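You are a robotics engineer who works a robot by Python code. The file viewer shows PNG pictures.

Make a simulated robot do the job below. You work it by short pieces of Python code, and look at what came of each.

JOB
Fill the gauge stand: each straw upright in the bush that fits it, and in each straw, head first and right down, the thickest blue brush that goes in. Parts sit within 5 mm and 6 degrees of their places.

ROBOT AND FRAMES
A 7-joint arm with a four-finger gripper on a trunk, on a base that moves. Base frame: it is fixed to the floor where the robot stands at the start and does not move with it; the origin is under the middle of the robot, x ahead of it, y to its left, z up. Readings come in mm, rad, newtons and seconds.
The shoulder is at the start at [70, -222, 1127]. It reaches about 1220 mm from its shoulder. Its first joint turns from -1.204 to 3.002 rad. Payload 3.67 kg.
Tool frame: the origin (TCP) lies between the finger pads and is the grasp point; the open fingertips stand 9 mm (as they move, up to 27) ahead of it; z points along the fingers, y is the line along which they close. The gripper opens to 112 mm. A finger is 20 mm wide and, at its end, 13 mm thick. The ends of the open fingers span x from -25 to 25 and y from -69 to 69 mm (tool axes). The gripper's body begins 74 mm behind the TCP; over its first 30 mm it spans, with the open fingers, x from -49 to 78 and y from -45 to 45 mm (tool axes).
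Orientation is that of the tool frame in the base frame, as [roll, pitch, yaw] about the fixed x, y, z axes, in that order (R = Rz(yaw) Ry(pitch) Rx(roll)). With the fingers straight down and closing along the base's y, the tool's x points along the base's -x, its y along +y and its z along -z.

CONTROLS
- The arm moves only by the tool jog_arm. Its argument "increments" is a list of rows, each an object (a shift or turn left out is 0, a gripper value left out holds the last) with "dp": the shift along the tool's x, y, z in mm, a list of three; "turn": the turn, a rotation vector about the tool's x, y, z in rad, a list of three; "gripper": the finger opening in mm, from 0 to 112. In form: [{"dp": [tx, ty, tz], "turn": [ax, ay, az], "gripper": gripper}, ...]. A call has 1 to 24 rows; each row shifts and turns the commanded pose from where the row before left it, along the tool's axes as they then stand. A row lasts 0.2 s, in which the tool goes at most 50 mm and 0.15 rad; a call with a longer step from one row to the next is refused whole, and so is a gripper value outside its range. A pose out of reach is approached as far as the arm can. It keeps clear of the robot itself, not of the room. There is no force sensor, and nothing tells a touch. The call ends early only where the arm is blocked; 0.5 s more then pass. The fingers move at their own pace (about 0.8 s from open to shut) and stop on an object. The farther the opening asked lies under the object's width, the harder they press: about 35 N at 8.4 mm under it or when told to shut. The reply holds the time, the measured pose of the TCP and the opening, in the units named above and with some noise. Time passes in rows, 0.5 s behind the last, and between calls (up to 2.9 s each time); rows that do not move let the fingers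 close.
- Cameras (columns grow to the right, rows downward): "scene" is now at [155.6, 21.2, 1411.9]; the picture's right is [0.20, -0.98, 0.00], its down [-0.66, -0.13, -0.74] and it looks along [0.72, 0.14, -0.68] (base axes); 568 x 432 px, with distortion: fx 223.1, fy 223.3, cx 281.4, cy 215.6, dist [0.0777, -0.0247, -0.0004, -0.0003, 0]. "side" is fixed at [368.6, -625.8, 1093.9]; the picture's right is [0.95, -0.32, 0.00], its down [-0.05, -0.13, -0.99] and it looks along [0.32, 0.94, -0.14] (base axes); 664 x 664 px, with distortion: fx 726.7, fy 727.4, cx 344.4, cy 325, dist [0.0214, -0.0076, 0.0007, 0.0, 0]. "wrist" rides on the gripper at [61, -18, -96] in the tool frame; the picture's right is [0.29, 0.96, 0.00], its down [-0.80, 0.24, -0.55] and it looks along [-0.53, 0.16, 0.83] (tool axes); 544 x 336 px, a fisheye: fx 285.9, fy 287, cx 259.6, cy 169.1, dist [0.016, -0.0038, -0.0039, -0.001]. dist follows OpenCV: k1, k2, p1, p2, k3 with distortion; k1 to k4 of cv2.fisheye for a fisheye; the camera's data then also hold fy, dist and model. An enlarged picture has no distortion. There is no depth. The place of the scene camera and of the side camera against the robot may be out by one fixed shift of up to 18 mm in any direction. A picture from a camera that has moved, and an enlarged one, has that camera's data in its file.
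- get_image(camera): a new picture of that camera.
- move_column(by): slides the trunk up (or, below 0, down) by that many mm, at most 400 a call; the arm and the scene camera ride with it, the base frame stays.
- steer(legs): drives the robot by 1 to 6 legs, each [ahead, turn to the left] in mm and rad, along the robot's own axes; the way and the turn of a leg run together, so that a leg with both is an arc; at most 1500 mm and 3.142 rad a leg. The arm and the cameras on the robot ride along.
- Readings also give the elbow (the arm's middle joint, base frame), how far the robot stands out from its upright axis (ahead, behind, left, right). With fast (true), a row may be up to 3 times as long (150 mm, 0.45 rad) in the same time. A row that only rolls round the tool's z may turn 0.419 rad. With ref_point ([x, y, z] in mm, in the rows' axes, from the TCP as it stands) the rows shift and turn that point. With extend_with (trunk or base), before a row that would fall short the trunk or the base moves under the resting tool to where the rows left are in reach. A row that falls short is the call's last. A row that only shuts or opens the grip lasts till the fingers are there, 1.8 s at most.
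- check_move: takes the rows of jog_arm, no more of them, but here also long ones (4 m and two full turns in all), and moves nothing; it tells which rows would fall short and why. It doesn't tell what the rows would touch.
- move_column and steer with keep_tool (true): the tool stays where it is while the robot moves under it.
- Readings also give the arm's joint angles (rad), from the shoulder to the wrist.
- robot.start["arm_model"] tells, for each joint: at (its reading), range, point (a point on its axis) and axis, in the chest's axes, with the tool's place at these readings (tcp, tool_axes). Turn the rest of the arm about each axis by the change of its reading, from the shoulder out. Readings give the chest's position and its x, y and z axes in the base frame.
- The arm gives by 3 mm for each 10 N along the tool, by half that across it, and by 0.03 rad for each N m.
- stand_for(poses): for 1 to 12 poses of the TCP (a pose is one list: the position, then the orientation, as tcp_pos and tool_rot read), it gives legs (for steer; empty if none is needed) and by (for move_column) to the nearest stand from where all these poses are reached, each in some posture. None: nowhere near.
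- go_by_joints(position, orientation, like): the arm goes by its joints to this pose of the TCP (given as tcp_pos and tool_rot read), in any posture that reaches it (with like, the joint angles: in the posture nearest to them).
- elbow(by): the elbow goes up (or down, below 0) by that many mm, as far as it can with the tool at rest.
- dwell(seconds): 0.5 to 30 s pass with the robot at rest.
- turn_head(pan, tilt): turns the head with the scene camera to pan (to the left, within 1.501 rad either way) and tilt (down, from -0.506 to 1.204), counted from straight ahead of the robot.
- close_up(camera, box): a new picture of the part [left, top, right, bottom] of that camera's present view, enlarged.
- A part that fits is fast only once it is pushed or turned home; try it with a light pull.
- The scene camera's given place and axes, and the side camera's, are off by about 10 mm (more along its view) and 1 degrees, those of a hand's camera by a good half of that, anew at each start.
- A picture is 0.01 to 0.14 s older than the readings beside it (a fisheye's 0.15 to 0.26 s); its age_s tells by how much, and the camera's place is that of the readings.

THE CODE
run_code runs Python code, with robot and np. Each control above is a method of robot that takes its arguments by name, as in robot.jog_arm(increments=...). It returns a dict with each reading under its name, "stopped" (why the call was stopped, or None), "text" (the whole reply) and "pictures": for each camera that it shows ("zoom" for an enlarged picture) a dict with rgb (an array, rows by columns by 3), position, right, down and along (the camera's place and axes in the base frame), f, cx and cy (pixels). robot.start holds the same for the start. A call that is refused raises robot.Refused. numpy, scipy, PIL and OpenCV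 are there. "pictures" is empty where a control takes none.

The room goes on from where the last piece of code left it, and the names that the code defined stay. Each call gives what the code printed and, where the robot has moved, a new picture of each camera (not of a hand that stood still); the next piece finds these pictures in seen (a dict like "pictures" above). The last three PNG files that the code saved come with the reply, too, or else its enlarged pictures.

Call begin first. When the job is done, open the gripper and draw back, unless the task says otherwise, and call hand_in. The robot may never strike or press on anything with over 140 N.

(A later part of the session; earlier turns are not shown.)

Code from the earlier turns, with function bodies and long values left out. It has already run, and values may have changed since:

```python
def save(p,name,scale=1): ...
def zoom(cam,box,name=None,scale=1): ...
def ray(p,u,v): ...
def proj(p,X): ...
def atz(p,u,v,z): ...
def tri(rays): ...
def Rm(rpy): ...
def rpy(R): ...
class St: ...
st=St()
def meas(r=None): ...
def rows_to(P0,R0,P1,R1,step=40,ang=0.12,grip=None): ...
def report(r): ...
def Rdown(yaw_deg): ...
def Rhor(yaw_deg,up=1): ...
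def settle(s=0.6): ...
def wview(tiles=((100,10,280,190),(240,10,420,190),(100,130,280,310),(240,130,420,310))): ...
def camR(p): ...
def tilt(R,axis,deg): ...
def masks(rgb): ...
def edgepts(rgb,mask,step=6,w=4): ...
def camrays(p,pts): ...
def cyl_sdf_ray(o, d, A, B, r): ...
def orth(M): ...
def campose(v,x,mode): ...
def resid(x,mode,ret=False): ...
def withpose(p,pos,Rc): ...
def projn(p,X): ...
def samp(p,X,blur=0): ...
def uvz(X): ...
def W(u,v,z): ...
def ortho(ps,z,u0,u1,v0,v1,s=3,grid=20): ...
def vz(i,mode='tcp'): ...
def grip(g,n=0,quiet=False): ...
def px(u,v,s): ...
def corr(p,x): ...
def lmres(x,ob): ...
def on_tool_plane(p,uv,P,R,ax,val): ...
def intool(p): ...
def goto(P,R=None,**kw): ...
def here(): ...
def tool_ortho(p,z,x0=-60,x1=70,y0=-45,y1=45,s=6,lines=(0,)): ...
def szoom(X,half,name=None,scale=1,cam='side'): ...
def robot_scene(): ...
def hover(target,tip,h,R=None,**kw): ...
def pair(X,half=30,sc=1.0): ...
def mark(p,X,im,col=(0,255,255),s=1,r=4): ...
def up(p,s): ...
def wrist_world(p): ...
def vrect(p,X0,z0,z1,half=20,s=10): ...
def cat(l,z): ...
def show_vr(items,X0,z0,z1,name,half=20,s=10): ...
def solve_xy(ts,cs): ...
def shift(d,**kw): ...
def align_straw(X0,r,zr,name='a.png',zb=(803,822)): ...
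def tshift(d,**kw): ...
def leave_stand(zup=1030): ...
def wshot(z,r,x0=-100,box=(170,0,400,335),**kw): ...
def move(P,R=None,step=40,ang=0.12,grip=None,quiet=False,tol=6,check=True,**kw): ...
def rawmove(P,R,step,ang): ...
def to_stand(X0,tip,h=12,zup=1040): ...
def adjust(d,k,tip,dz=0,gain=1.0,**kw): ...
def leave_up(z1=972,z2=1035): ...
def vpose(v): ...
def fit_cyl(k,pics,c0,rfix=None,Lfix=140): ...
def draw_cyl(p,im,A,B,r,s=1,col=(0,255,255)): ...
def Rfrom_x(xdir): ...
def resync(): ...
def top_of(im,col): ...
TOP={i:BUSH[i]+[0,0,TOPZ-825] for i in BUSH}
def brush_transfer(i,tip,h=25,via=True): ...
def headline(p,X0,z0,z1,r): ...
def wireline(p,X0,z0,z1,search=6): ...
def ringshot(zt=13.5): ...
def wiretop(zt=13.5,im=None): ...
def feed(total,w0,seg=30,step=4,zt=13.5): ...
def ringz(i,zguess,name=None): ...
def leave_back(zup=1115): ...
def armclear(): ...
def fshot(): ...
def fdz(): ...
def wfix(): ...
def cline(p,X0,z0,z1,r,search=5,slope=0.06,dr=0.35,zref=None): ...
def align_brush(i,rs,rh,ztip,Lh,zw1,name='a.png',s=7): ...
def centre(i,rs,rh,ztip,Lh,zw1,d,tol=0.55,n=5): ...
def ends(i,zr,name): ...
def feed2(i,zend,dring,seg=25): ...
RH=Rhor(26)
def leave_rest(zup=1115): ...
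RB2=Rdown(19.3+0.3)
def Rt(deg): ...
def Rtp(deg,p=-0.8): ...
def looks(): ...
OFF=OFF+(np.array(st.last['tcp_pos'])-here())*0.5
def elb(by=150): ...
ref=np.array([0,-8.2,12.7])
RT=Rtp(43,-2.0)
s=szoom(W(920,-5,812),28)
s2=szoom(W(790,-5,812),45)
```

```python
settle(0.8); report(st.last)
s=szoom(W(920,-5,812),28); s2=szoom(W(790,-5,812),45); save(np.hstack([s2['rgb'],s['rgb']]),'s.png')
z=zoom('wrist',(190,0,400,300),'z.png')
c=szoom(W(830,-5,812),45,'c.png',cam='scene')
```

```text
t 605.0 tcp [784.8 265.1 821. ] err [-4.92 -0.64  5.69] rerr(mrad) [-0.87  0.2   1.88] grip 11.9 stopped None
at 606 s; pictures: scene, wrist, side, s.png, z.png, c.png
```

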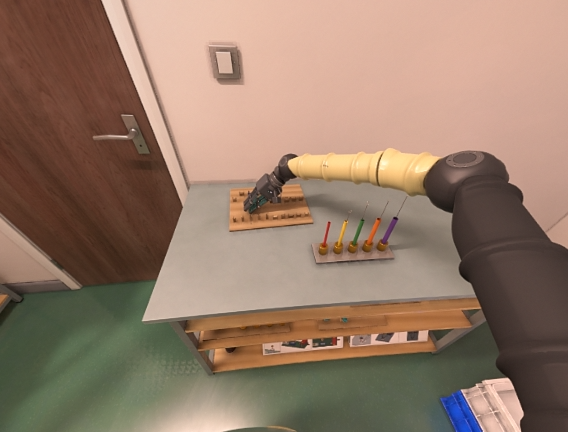

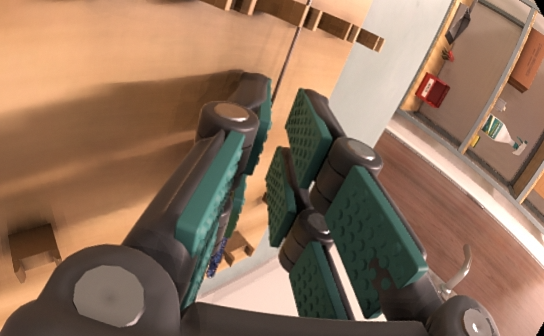

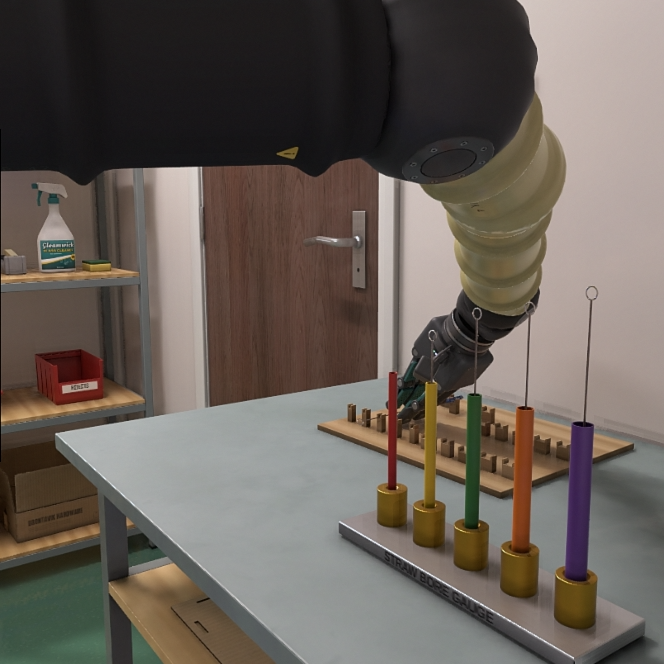

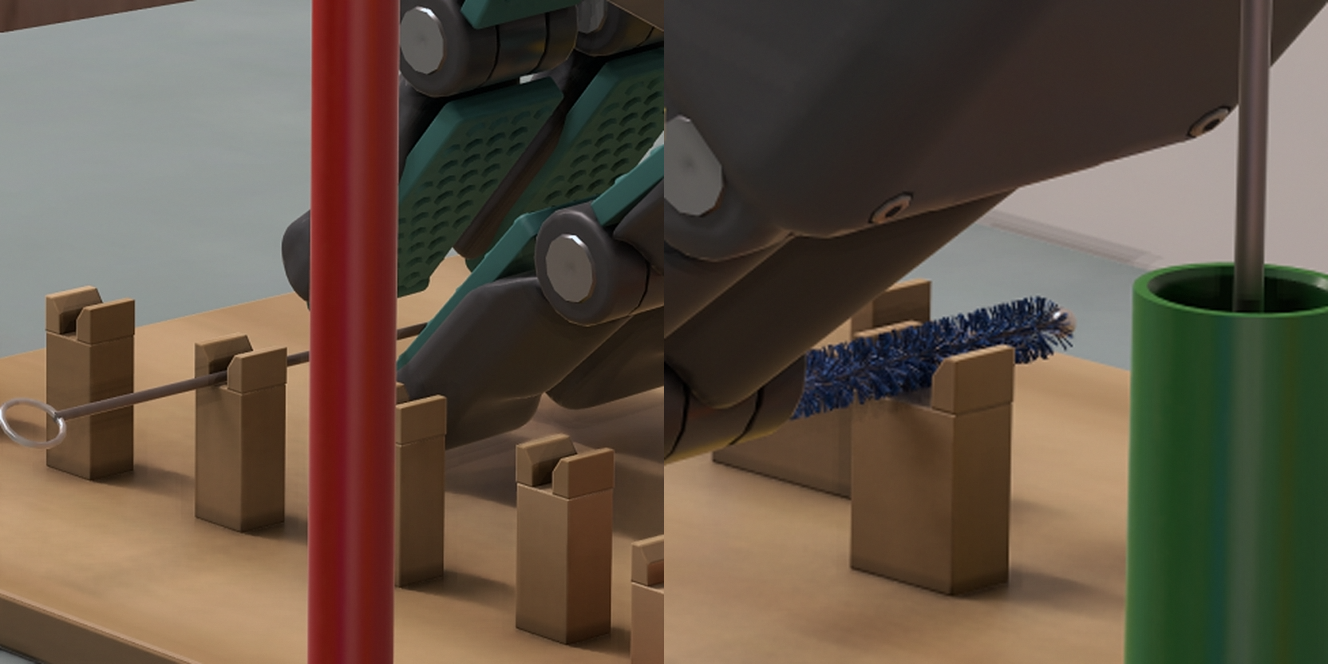

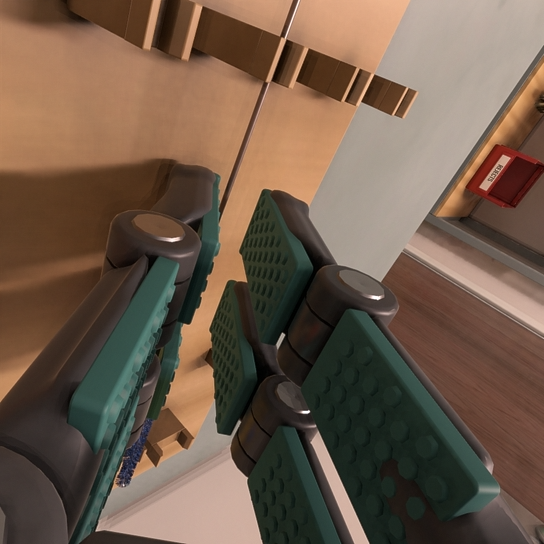

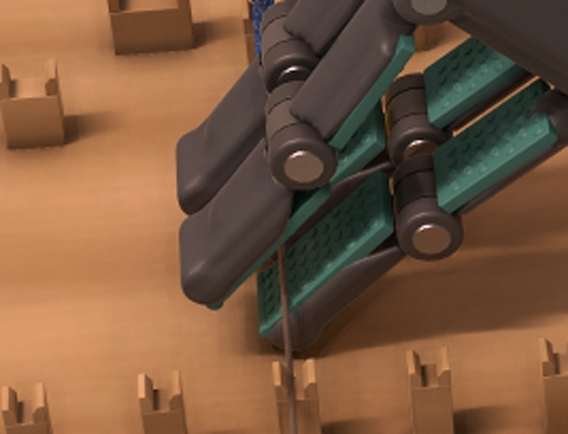

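```python
goto(W(829,-9.2,807.3)-RT@ref,RT,step=1.5); armclear(); elb()
s=szoom(W(920,-5,812),28); s2=szoom(W(790,-5,812),45); save(np.hstack([s2['rgb'],s['rgb']]),'s.png')
z=zoom('wrist',(190,0,400,300),'z.png')
c=szoom(W(830,-5,812),45,'c.png',cam='scene')
```

```text
t 607.4 tcp [785.4 262.5 822.7] err [-5.32 -0.41  7.09] rerr(mrad) [-0.87  0.2   1.88] grip 11.9 stopped None
arm axis to tops {1: 149, 2: 103, 3: 87, 4: 100, 5: 121} elbow [ 563.6 -245.7 1148.4]
arm axis to tops {1: 157, 2: 116, 3: 105, 4: 121, 5: 142} elbow [ 559.4 -230.4 1175.7]
at 609 s; pictures: scene, wrist, side, s.png, z.png, c.png
```

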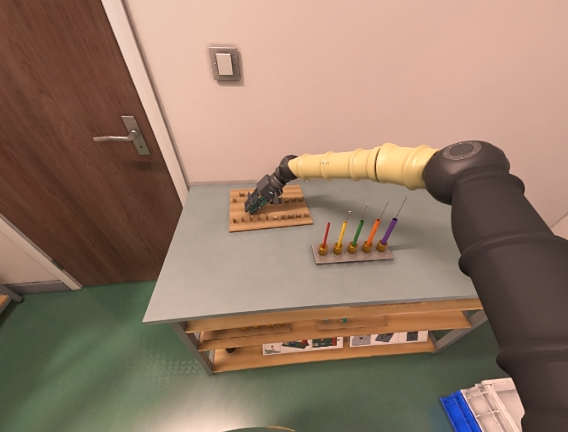

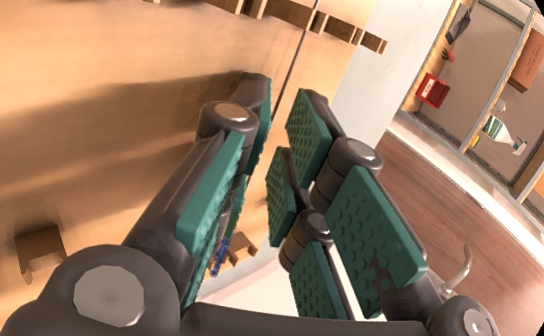

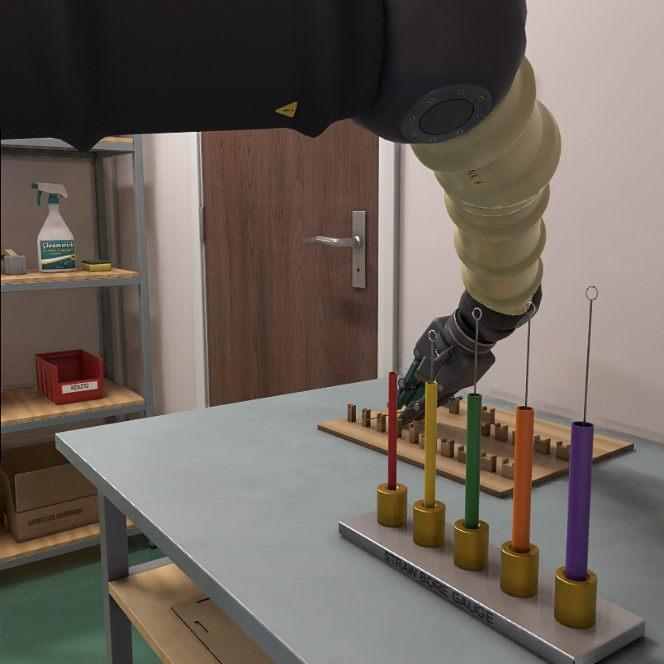

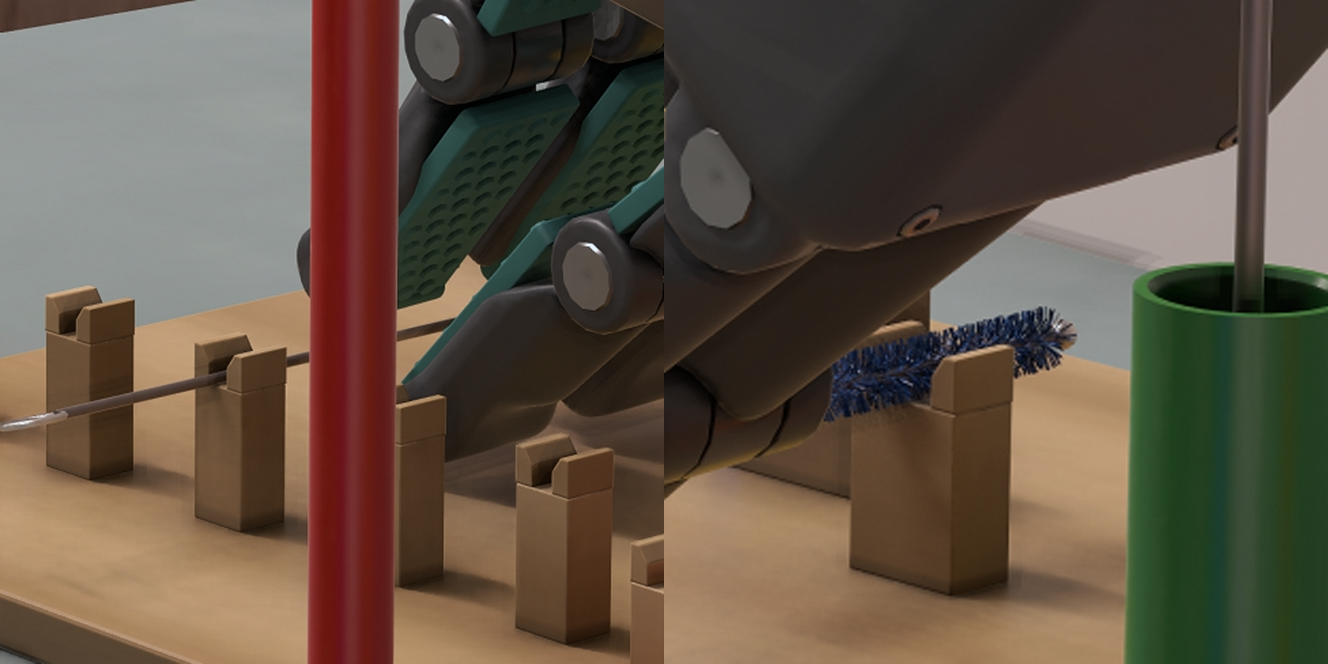

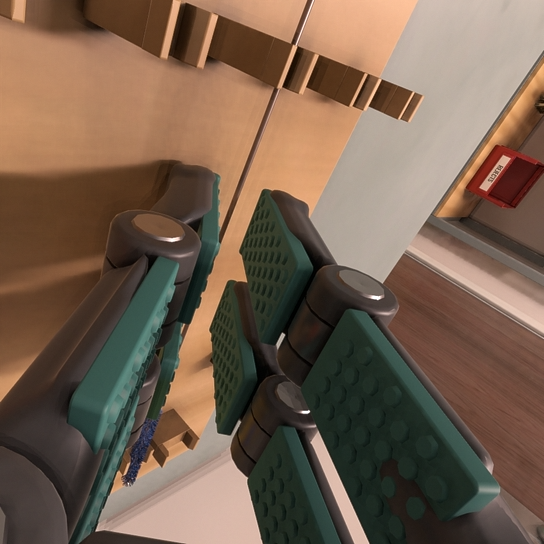

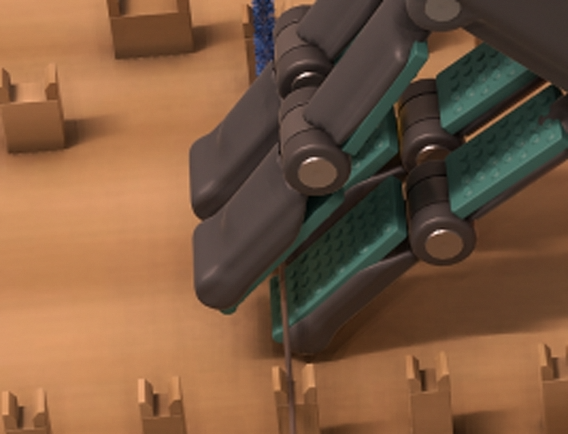

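```python
tshift([0,-2.5,-8],step=4,quiet=True)
tshift([0,-1,-30],step=12,quiet=True); armclear()
goto(W(812,-5,870),RB2,ang=0.12,grip=16); armclear()
settle(0.5); report(st.last)
OFF=OFF+(np.array(st.last['tcp_pos'])-here())*0.7
goto(W(812,-5,845),RB2,step=10); settle(0.5); report(st.last)
zt=st.last['tcp_pos'][2]-808.3
save(wshot(zt,3.1,x0=-140,y0=-25,y1=25,x1=90,s=5),'w.png')
s=szoom(W(830,-1,812),110,'s.png')
```

```text
arm axis to tops {1: 168, 2: 119, 3: 96, 4: 101, 5: 116} elbow [ 558.1 -273.3 1158.3]
t 612.5 tcp [768.4 264.3 871.2] err [-4.53  0.34  7.76] rerr(mrad) [-5.94 -0.01  5.51] grip 15.8 stopped None
arm axis to tops {1: 275, 2: 256, 3: 263, 4: 286, 5: 308} elbow [ 526.6 -107.9 1276.5]
t 613.0 tcp [768.8 263.3 870.7] err [-4.13 -0.66  7.26] rerr(mrad) [-5.94 -0.01  6.51] grip 15.8 stopped None
t 614.0 tcp [768.1 263.9 843.2] err [-4.29 -0.31  5.25] rerr(mrad) [-5.94 -0.01  6.51] grip 15.8 stopped None
t 614.5 tcp [768.2 263.5 843.3] err [-4.19 -0.71  5.35] rerr(mrad) [-5.94 -0.01  6.51] grip 15.8 stopped None
at 615 s; pictures: scene, wrist, side, w.png, s.png
```

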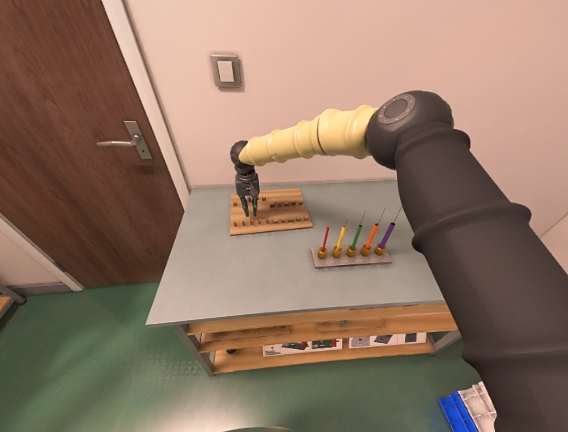

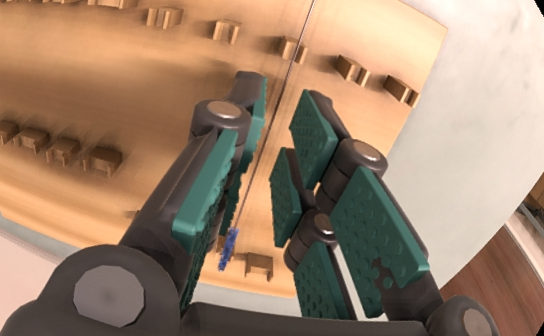

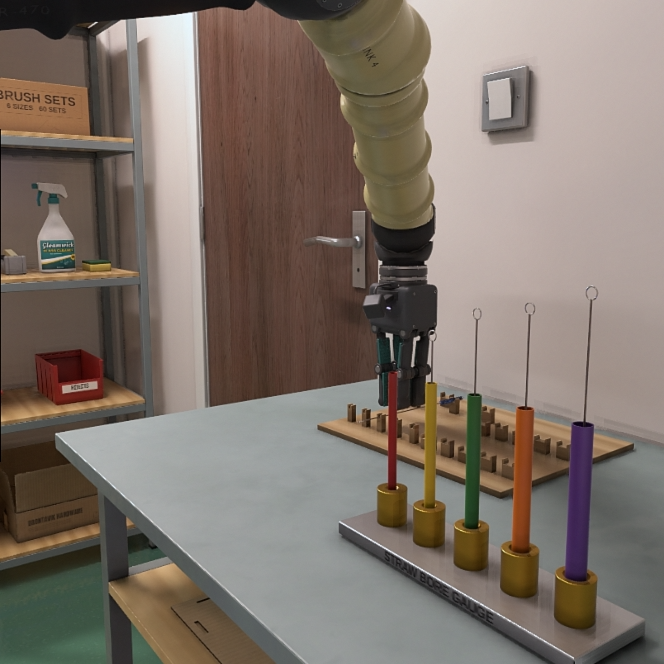

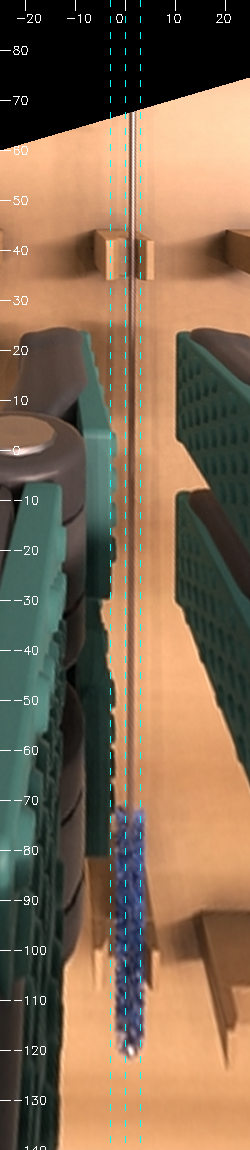

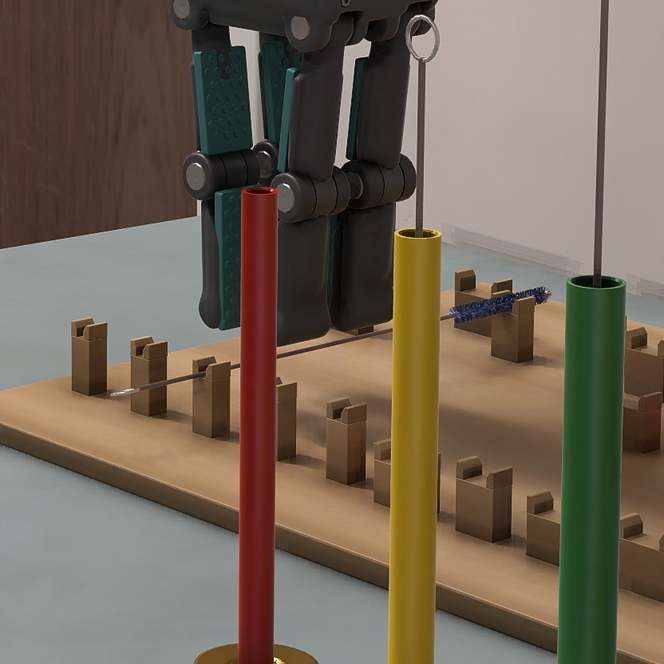

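```python
RB3=Rdown(19.25)
OFF=OFF+(np.array(st.last['tcp_pos'])-here())*0.7
goto(W(806,-4.0,826.8),RB3,step=6); settle(0.5); report(st.last); print(uvz(np.array(st.last['tcp_pos'])))
grip(9,2)
zt=st.last['tcp_pos'][2]-808.3; print(zt)
save(wshot(zt,3.1,x0=-140,y0=-25,y1=25,x1=90,s=5),'w.png')
z=zoom('wrist',(230,0,390,160),'z.png')
s=szoom(W(790,-5,812),45,'s.png')
```

```text
t 615.8 tcp [762.  263.2 826.7] err [-4.27 -0.08  5.76] rerr(mrad) [-5.61 -0.91  2.62] grip 15.8 stopped None
t 616.3 tcp [762.  263.4 826.8] err [-4.27  0.12  5.86] rerr(mrad) [-5.61 -0.91  2.62] grip 15.8 stopped None
[806.23  -3.25 826.8 ]
t 617.2 tcp [760.9 263.6 827.2] err [-5.37  0.32  6.26] rerr(mrad) [-5.61 -0.91  2.62] grip 8.0 stopped None
18.90000000000009
at 617 s; pictures: scene, wrist, side, w.png, z.png, s.png
```

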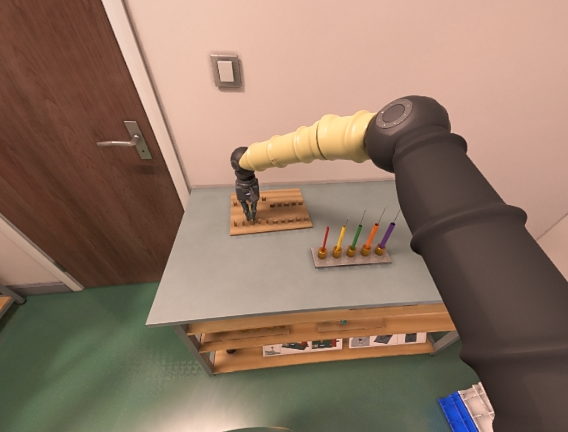

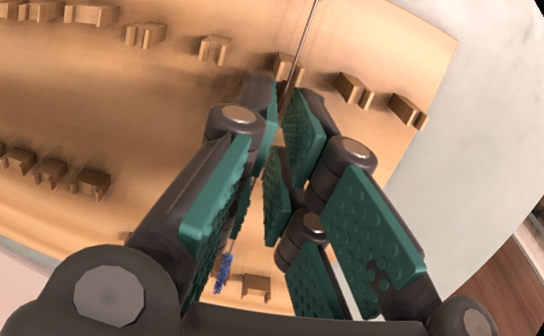

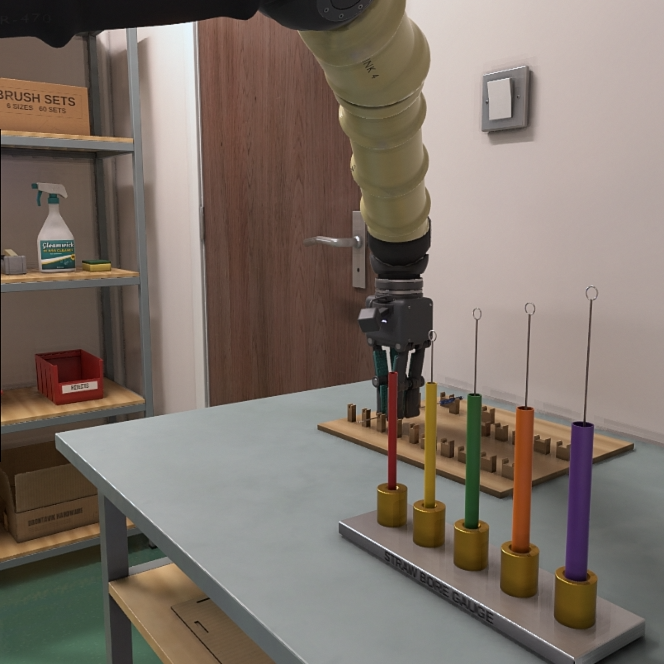

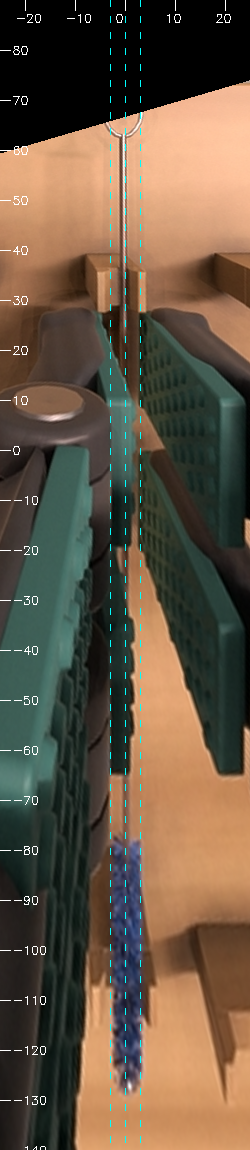

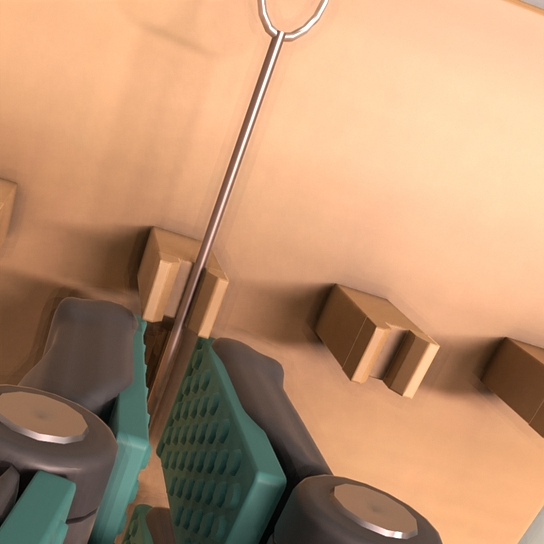

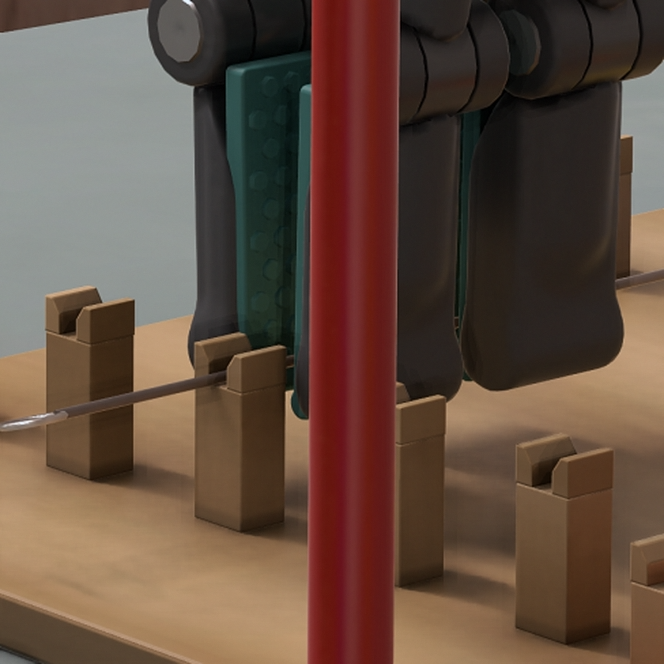

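```python
goto(W(807,-4.3,826.8),RB3,step=2,quiet=True)
grip(4.5,2)
z0=zoom('wrist',(250,20,350,120))
grip(0,2)
z1=zoom('wrist',(250,20,350,120))
save(np.hstack([z0['rgb'],z1['rgb']]),'z.png')
save(wshot(18.5,3.1,x0=-140,y0=-25,y1=25,x1=90,s=5),'w.png')
s=szoom(W(790,-5,812),45,'s.png')
```

```text
t 618.5 tcp [762.7 262.6 828.4] err [-4.61 -0.73  7.46] rerr(mrad) [-5.61 -0.91  2.62] grip 4.8 stopped None
t 619.5 tcp [762.9 262.7 828.1] err [-4.41 -0.63  7.16] rerr(mrad) [-5.61 -0.91  2.62] grip 1.3 stopped None
at 620 s; pictures: scene, wrist, side, z.png, w.png, s.png
```

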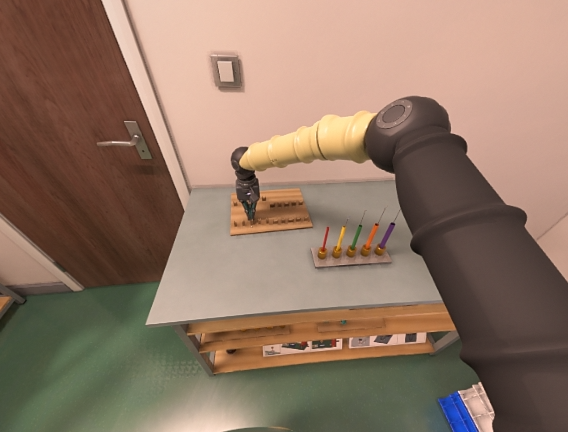

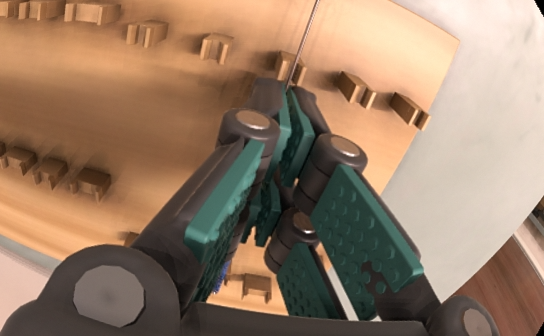

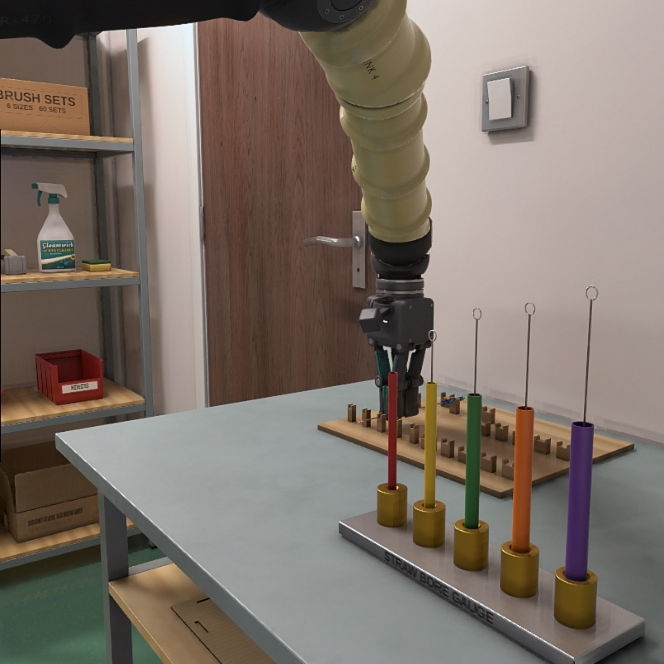

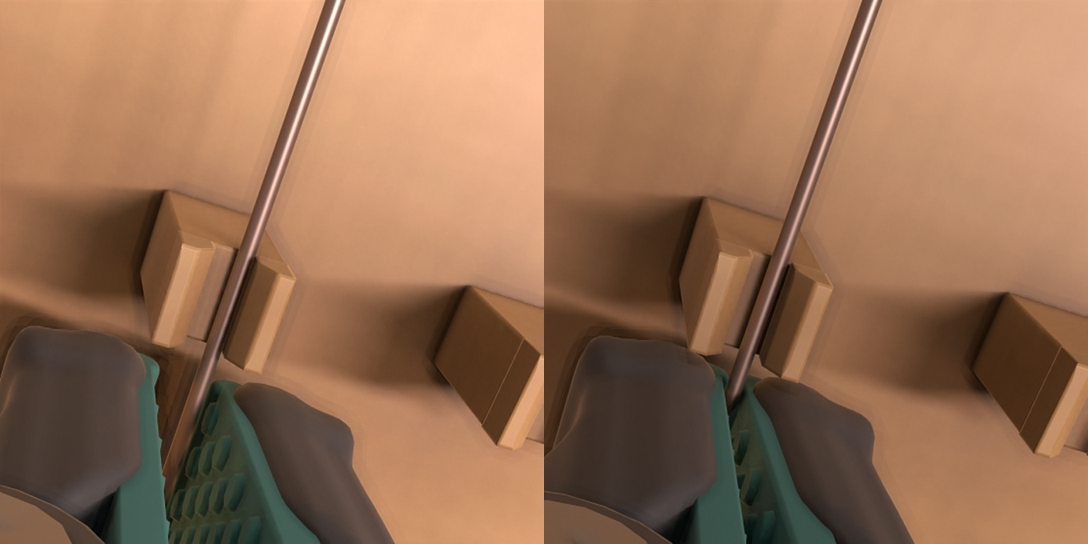

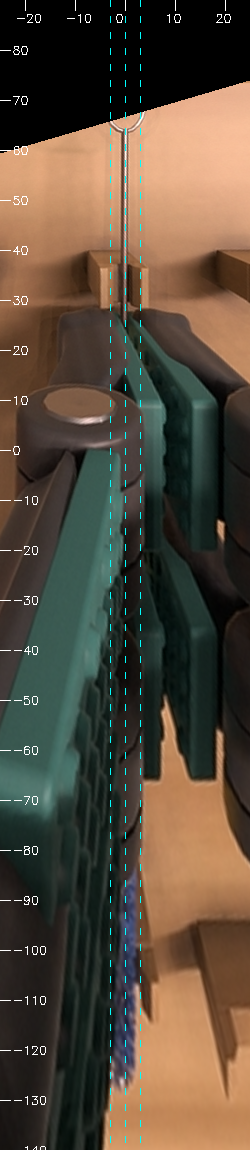

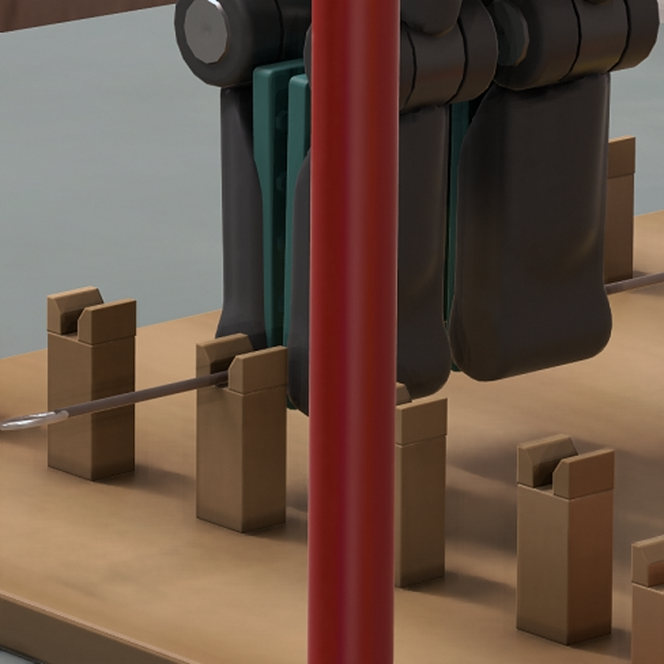

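```python
goto(W(809,-4.3,845),RB3,step=6)
goto(W(809,-4.3,900),RB3,step=20)
print(st.last['chest position'])
r=robot.steer(legs=[[-84,0]],keep_tool=True); st.last=r; report(r); print(r['robot x, y, heading'] if 'robot x, y, heading' in r else r['text'], r['chest position']); armclear()
dz=1127-r['chest position'][2]
if abs(dz)>10:
    r=robot.move_column(by=float(dz),keep_tool=True); st.last=r; report(r); print(r['chest position'])
print(r['joint angles'],r['elbow'])
save(wshot(19,3.1,x0=-140,y0=-25,y1=25,x1=90,s=5),'w.png')
s=szoom(W(830,-4,885),115,'s.png')
```

```text
t 620.6 tcp [765.1 263.1 845.9] err [-4.1  -0.89  6.76] rerr(mrad) [-5.61 -0.91  2.62] grip 1.3 stopped None
t 621.7 tcp [764.8 263.8 901.1] err [-4.4  -0.19  6.96] rerr(mrad) [-6.27  0.98  2.63] grip 1.3 stopped None
[-29.4, 0.3, 1154.3]
t 624.2 tcp [764.8 263.9 901.5] err [-4.4  -0.09  7.36] rerr(mrad) [-5.61 -0.91  2.62] grip 1.3 stopped None
[-113.9, 0.7, -0.001] [-113.7, -0.0, 1149.9]
arm axis to tops {1: 280, 2: 267, 3: 281, 4: 309, 5: 338} elbow [ 446.1  -80.6 1244.4]
t 625.3 tcp [766.1 263.7 901.7] err [-3.1  -0.29  7.56] rerr(mrad) [-5.61 -0.91  2.62] grip 1.3 stopped None
[-113.5, 0.4, 1128.6]
[1.82, -0.216, 0.977, 0.836, 2.204, 1.299, -2.592] [449.1, -80.9, 1229.8]
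at 625 s; pictures: scene, wrist, side, w.png, s.png
```

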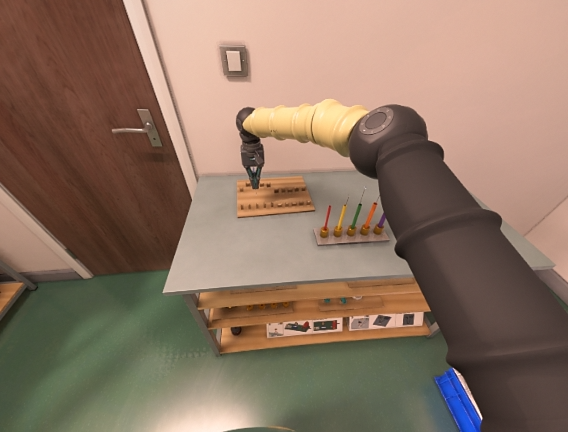

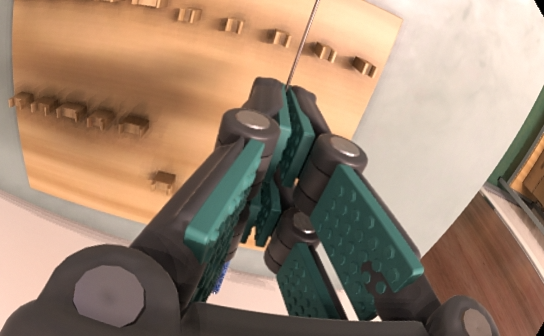

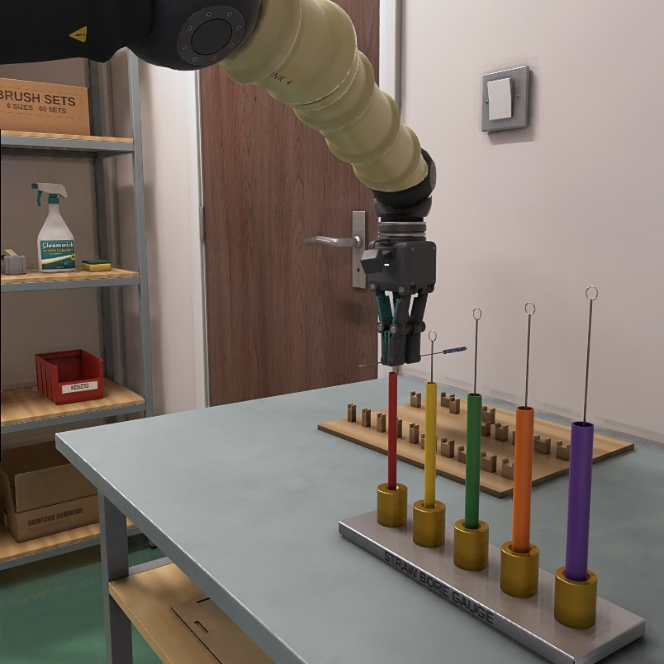

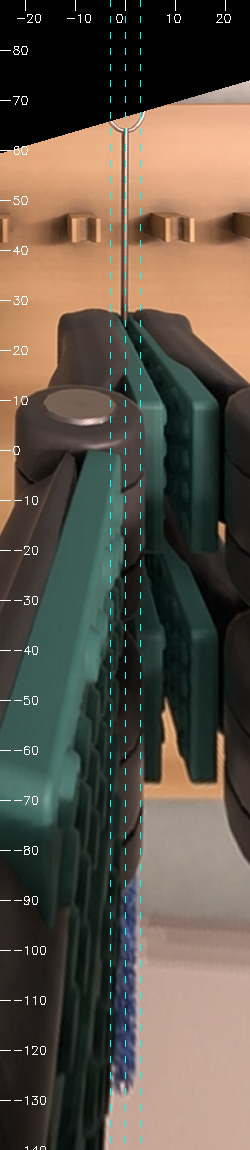

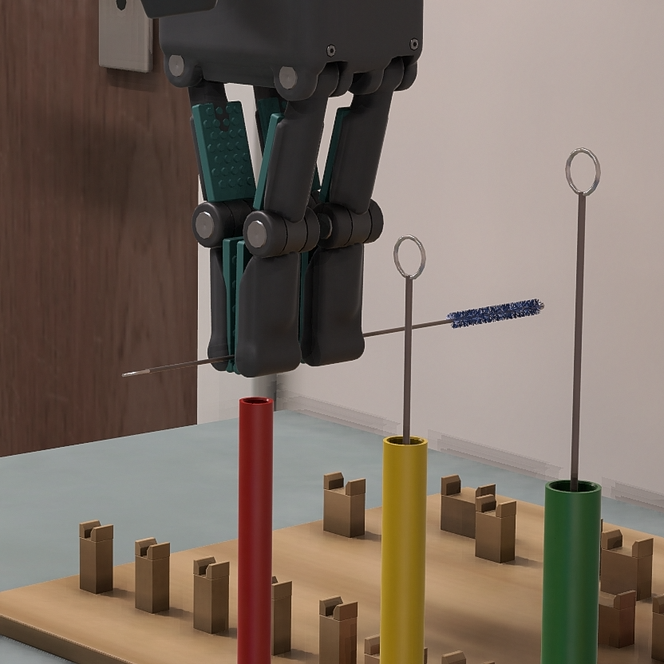

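```python
OFF=OFF+(np.array(st.last['tcp_pos'])-here())*0.7
print('old RH heading',np.degrees(np.arctan2(RH[1,2],RH[0,2])), RH[:,0])
RH=Rhor(29); tip=np.array([-131,0,19.0])
brush_transfer(1,tip,h=18); armclear()
settle(0.5); report(st.last)
s=szoom(TOP[1]+[0,0,70],130,'s.png')
print(wiretop(19))
```

```text
old RH heading 26.0 [0. 0. 1.]
t 639.7 tcp [ 628.6   20.9 1105.6] err [-3.92  1.51  7.15] rerr(mrad) [-3.87  2.84  3.26] grip 1.3 stopped None
t 641.6 tcp [ 614.6  -36.4 1083.6] err [-4.44  1.56 10.15] rerr(mrad) [-2.9   2.45  6.26] grip 1.3 stopped None
[1.997, 0.813, 0.988, 2.309, -0.243, 0.951, 2.046] [310.8, -579.0, 1265.3]
arm axis to tops {1: 284, 2: 258, 3: 254, 4: 265, 5: 284} elbow [ 310.8 -579.  1265.3]
t 642.1 tcp [ 614.2  -36.2 1084.1] err [-4.84  1.76 10.65] rerr(mrad) [-5.35  4.19  3.26] grip 1.3 stopped None
(np.float64(64.7), np.float64(-0.3))
at 642 s; pictures: scene, wrist, side, s.png
```

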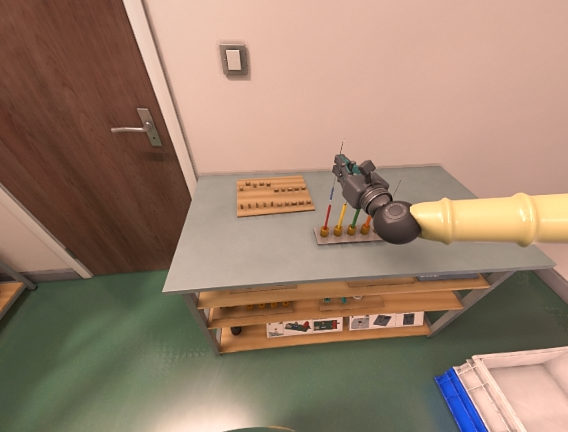

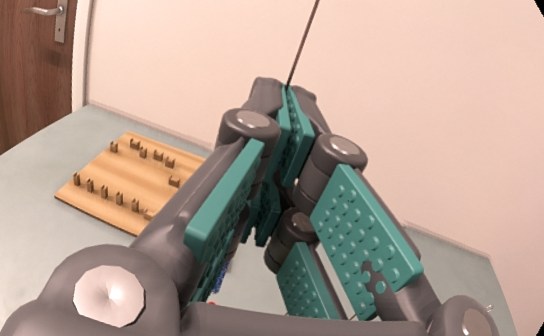

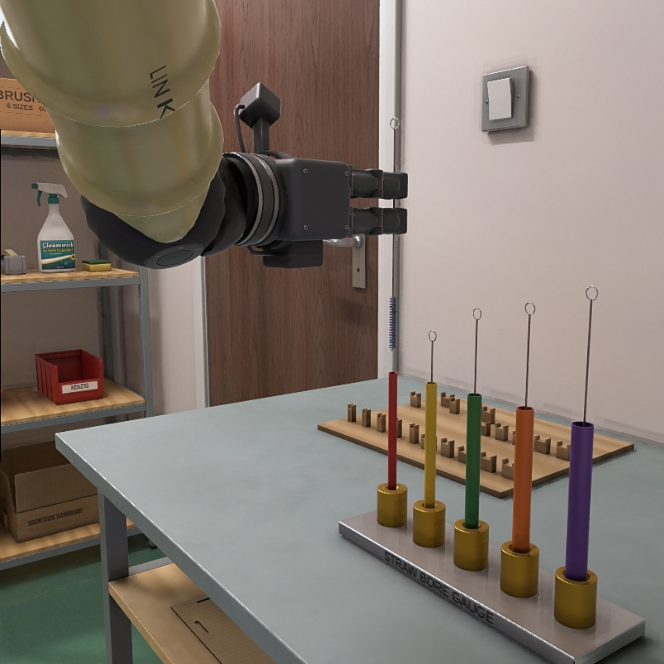

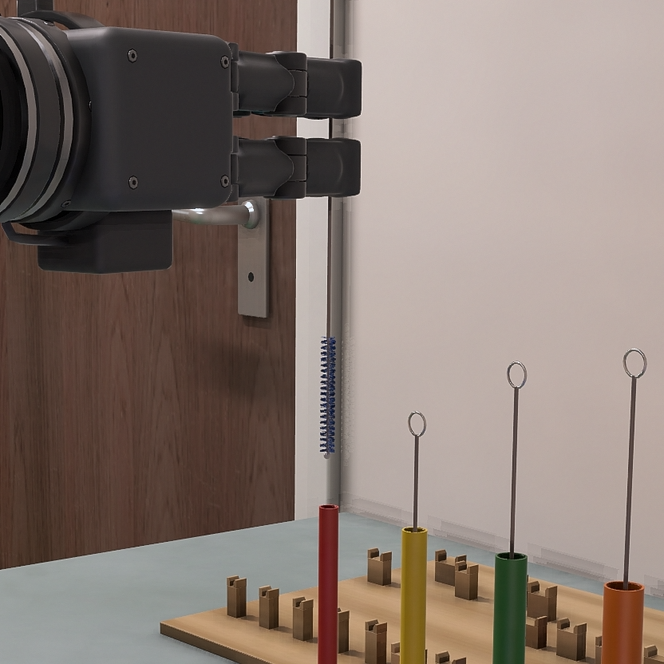

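```python
OFF=OFF+(np.array(st.last['tcp_pos'])-here())*0.7
print(np.linalg.norm(np.array(TOP[2])-np.array(TOP[1])))
d,k=align_brush(1,3.85,3.1,951,46,1045)
```

```text
50.062460986251956
side head -1.55 k -0.0 r 2.8 | wire -1.53 k 0.0 | kk 0.0 tip -1.55 | straw top -0.74 k -0.002
scene head -1.43 k -0.007 r 2.8 | wire -1.57 k -0.006 | kk -0.003 tip -1.36 | straw top 0.56 k 0.0
offset [-0.08  1.94  0.  ] lean mrad [1.39 2.6  0.  ]
at 643 s; pictures: scene, wrist, side, a.png
```

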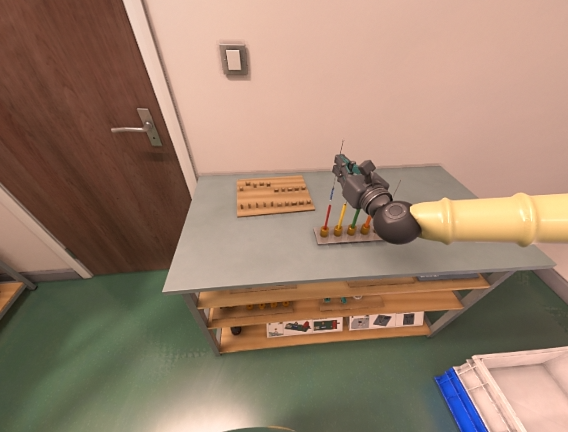

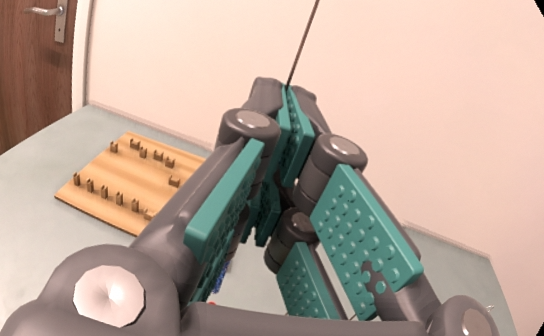

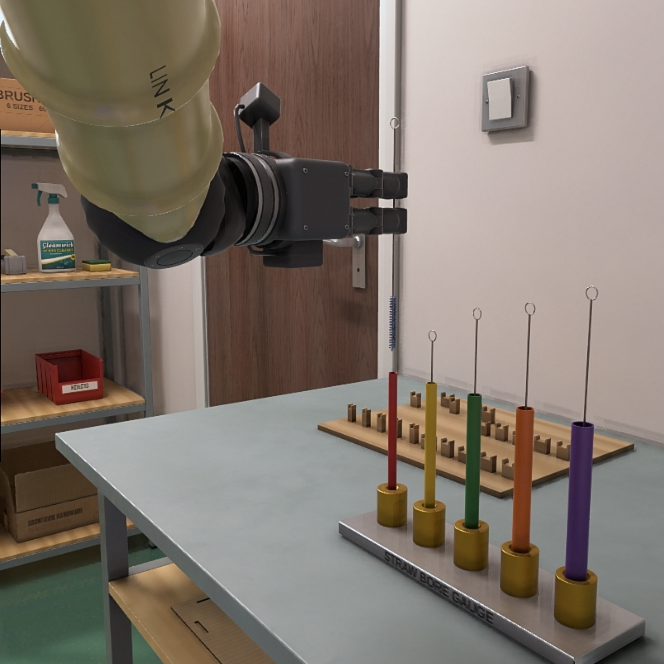

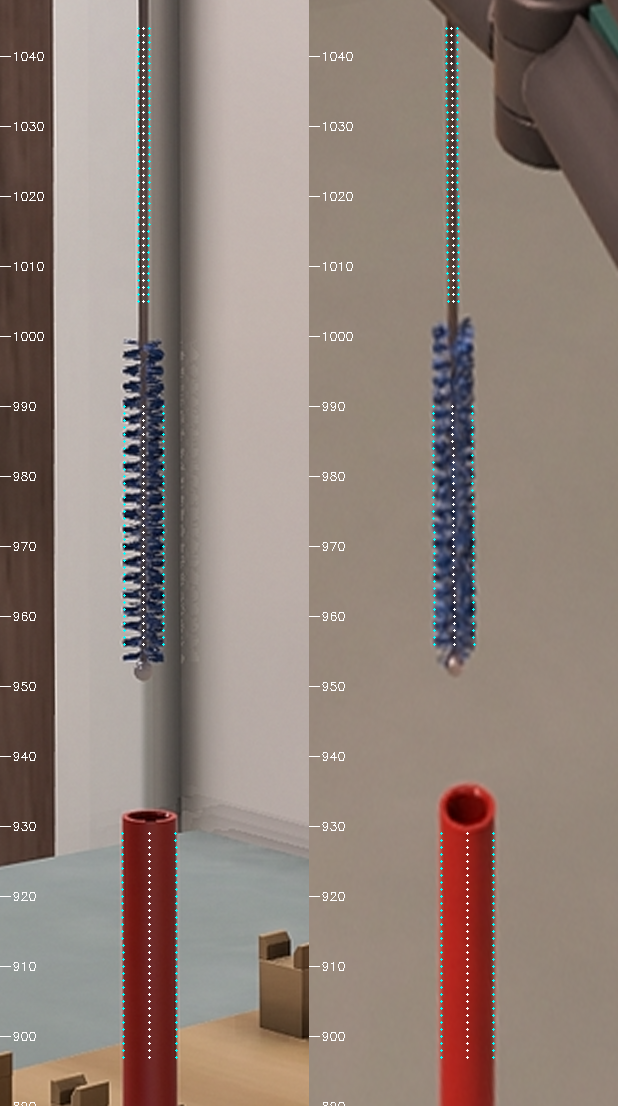

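```python
shift([-d[0],-d[1]*0.9,-15.5],step=4)
d,k=align_brush(1,3.85,3.1,935.5,46,1030)
d=centre(1,3.85,3.1,935.5,46,1030,d,tol=0.4,n=6)
report(st.last); print(here())
```

```text
t 643.9 tcp [ 614.6  -39.  1067.9] err [-4.51  0.71  9.95] rerr(mrad) [-4.08  2.53  2.26] grip 1.3 stopped None
side head 0.15 k 0.0 r 2.85 | wire 0.24 k -0.003 | kk 0.002 tip 0.11 | straw top -0.71 k -0.004
scene head 1.36 k -0.006 r 2.8 | wire 1.26 k -0.004 | kk -0.002 tip 1.41 | straw top 0.83 k 0.0
offset [ 0.63 -0.64  0.  ] lean mrad [2.55 1.84 0.  ]
side head 0.05 k 0.0 r 2.85 | wire 0.15 k -0.002 | kk 0.002 tip 0.01 | straw top -0.71 k -0.004
scene head 1.25 k -0.007 r 2.8 | wire 1.14 k -0.004 | kk -0.002 tip 1.3 | straw top 0.74 k 0.0
offset [ 0.52 -0.61  0.  ] lean mrad [2.86 1.92 0.  ]
side head -0.83 k 0.002 r 2.85 | wire -0.78 k -0.001 | kk 0.001 tip -0.86 | straw top -0.71 k -0.004
scene head 0.49 k -0.008 r 2.8 | wire 0.38 k -0.004 | kk -0.002 tip 0.53 | straw top 0.74 k 0.0
offset [-0.07  0.21  0.  ] lean mrad [1.87 1.91 0.  ]
t 646.5 tcp [ 613.5  -39.7 1065.7] err [-4.81 -0.86  7.75] rerr(mrad) [-3.83  2.88  2.26] grip 1.3 stopped None
[ 613.89  -37.72 1067.52]
at 647 s; pictures: scene, wrist, side, a.png
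```

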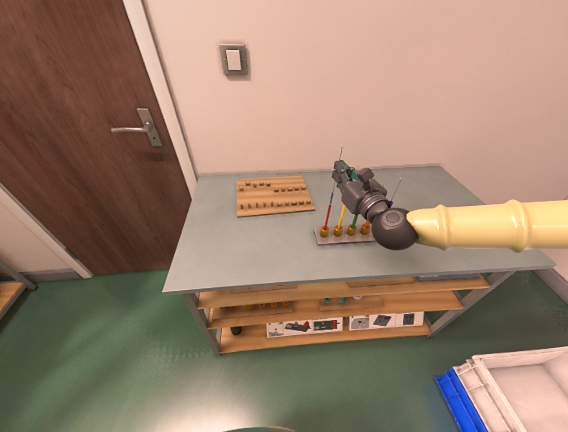

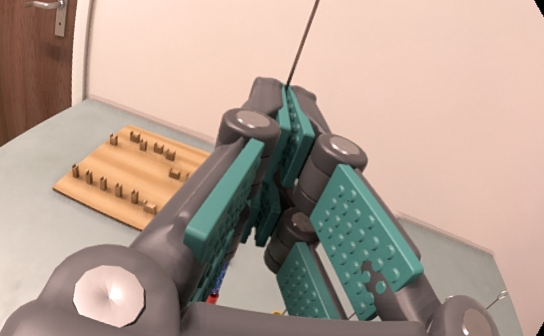

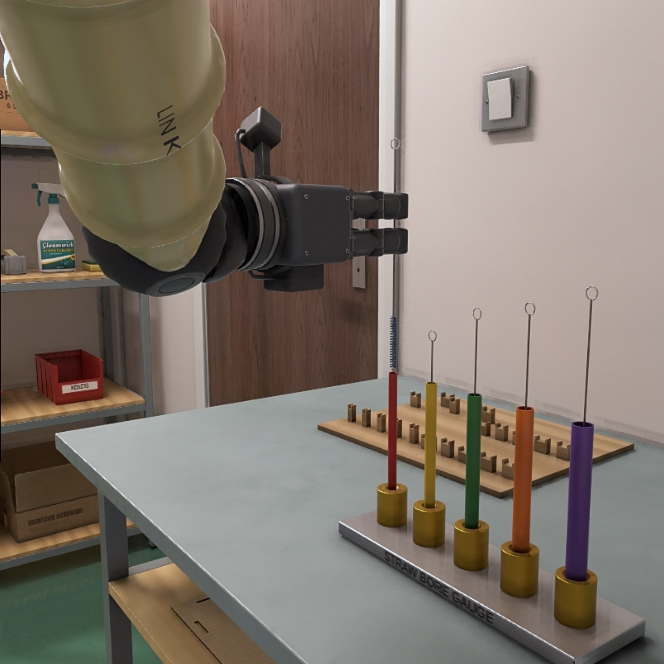

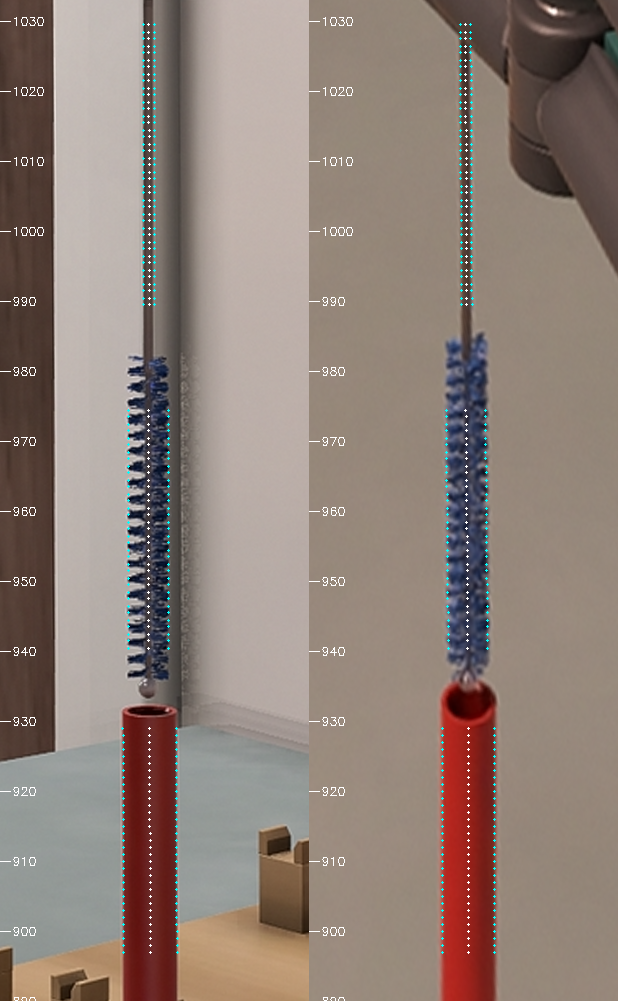

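```python
z0,im0=ringz(1,1135); w0=wiretop(19); t0=st.last['tcp_pos'][2]; print(z0,w0,t0,z0-t0)
shift([0,0,-14],step=1.5); settle(0.5); report(st.last)
z1,im1=ringz(1,1122); t1=st.last['tcp_pos'][2]; print(z1,wiretop(19),t1,z1-t1)
save(np.hstack([im0,im1]),'r.png')
a=szoom(TOP[1]+[0,0,10],40,'s.png')
```

```text
1134.4 (np.float64(64.7), np.float64(-0.3)) 1065.7 68.70000000000005
t 648.9 tcp [ 613.   -37.6 1051.5] err [-5.31  1.24  7.55] rerr(mrad) [-4.69  3.4   3.26] grip 1.3 stopped None
t 649.4 tcp [ 613.1  -37.6 1051.7] err [-5.21  1.24  7.75] rerr(mrad) [-3.85  2.86  3.26] grip 1.3 stopped None
1119.8 (np.float64(64.7), np.float64(-0.3)) 1051.7 68.09999999999991
at 649 s; pictures: scene, wrist, side, r.png, s.png
```

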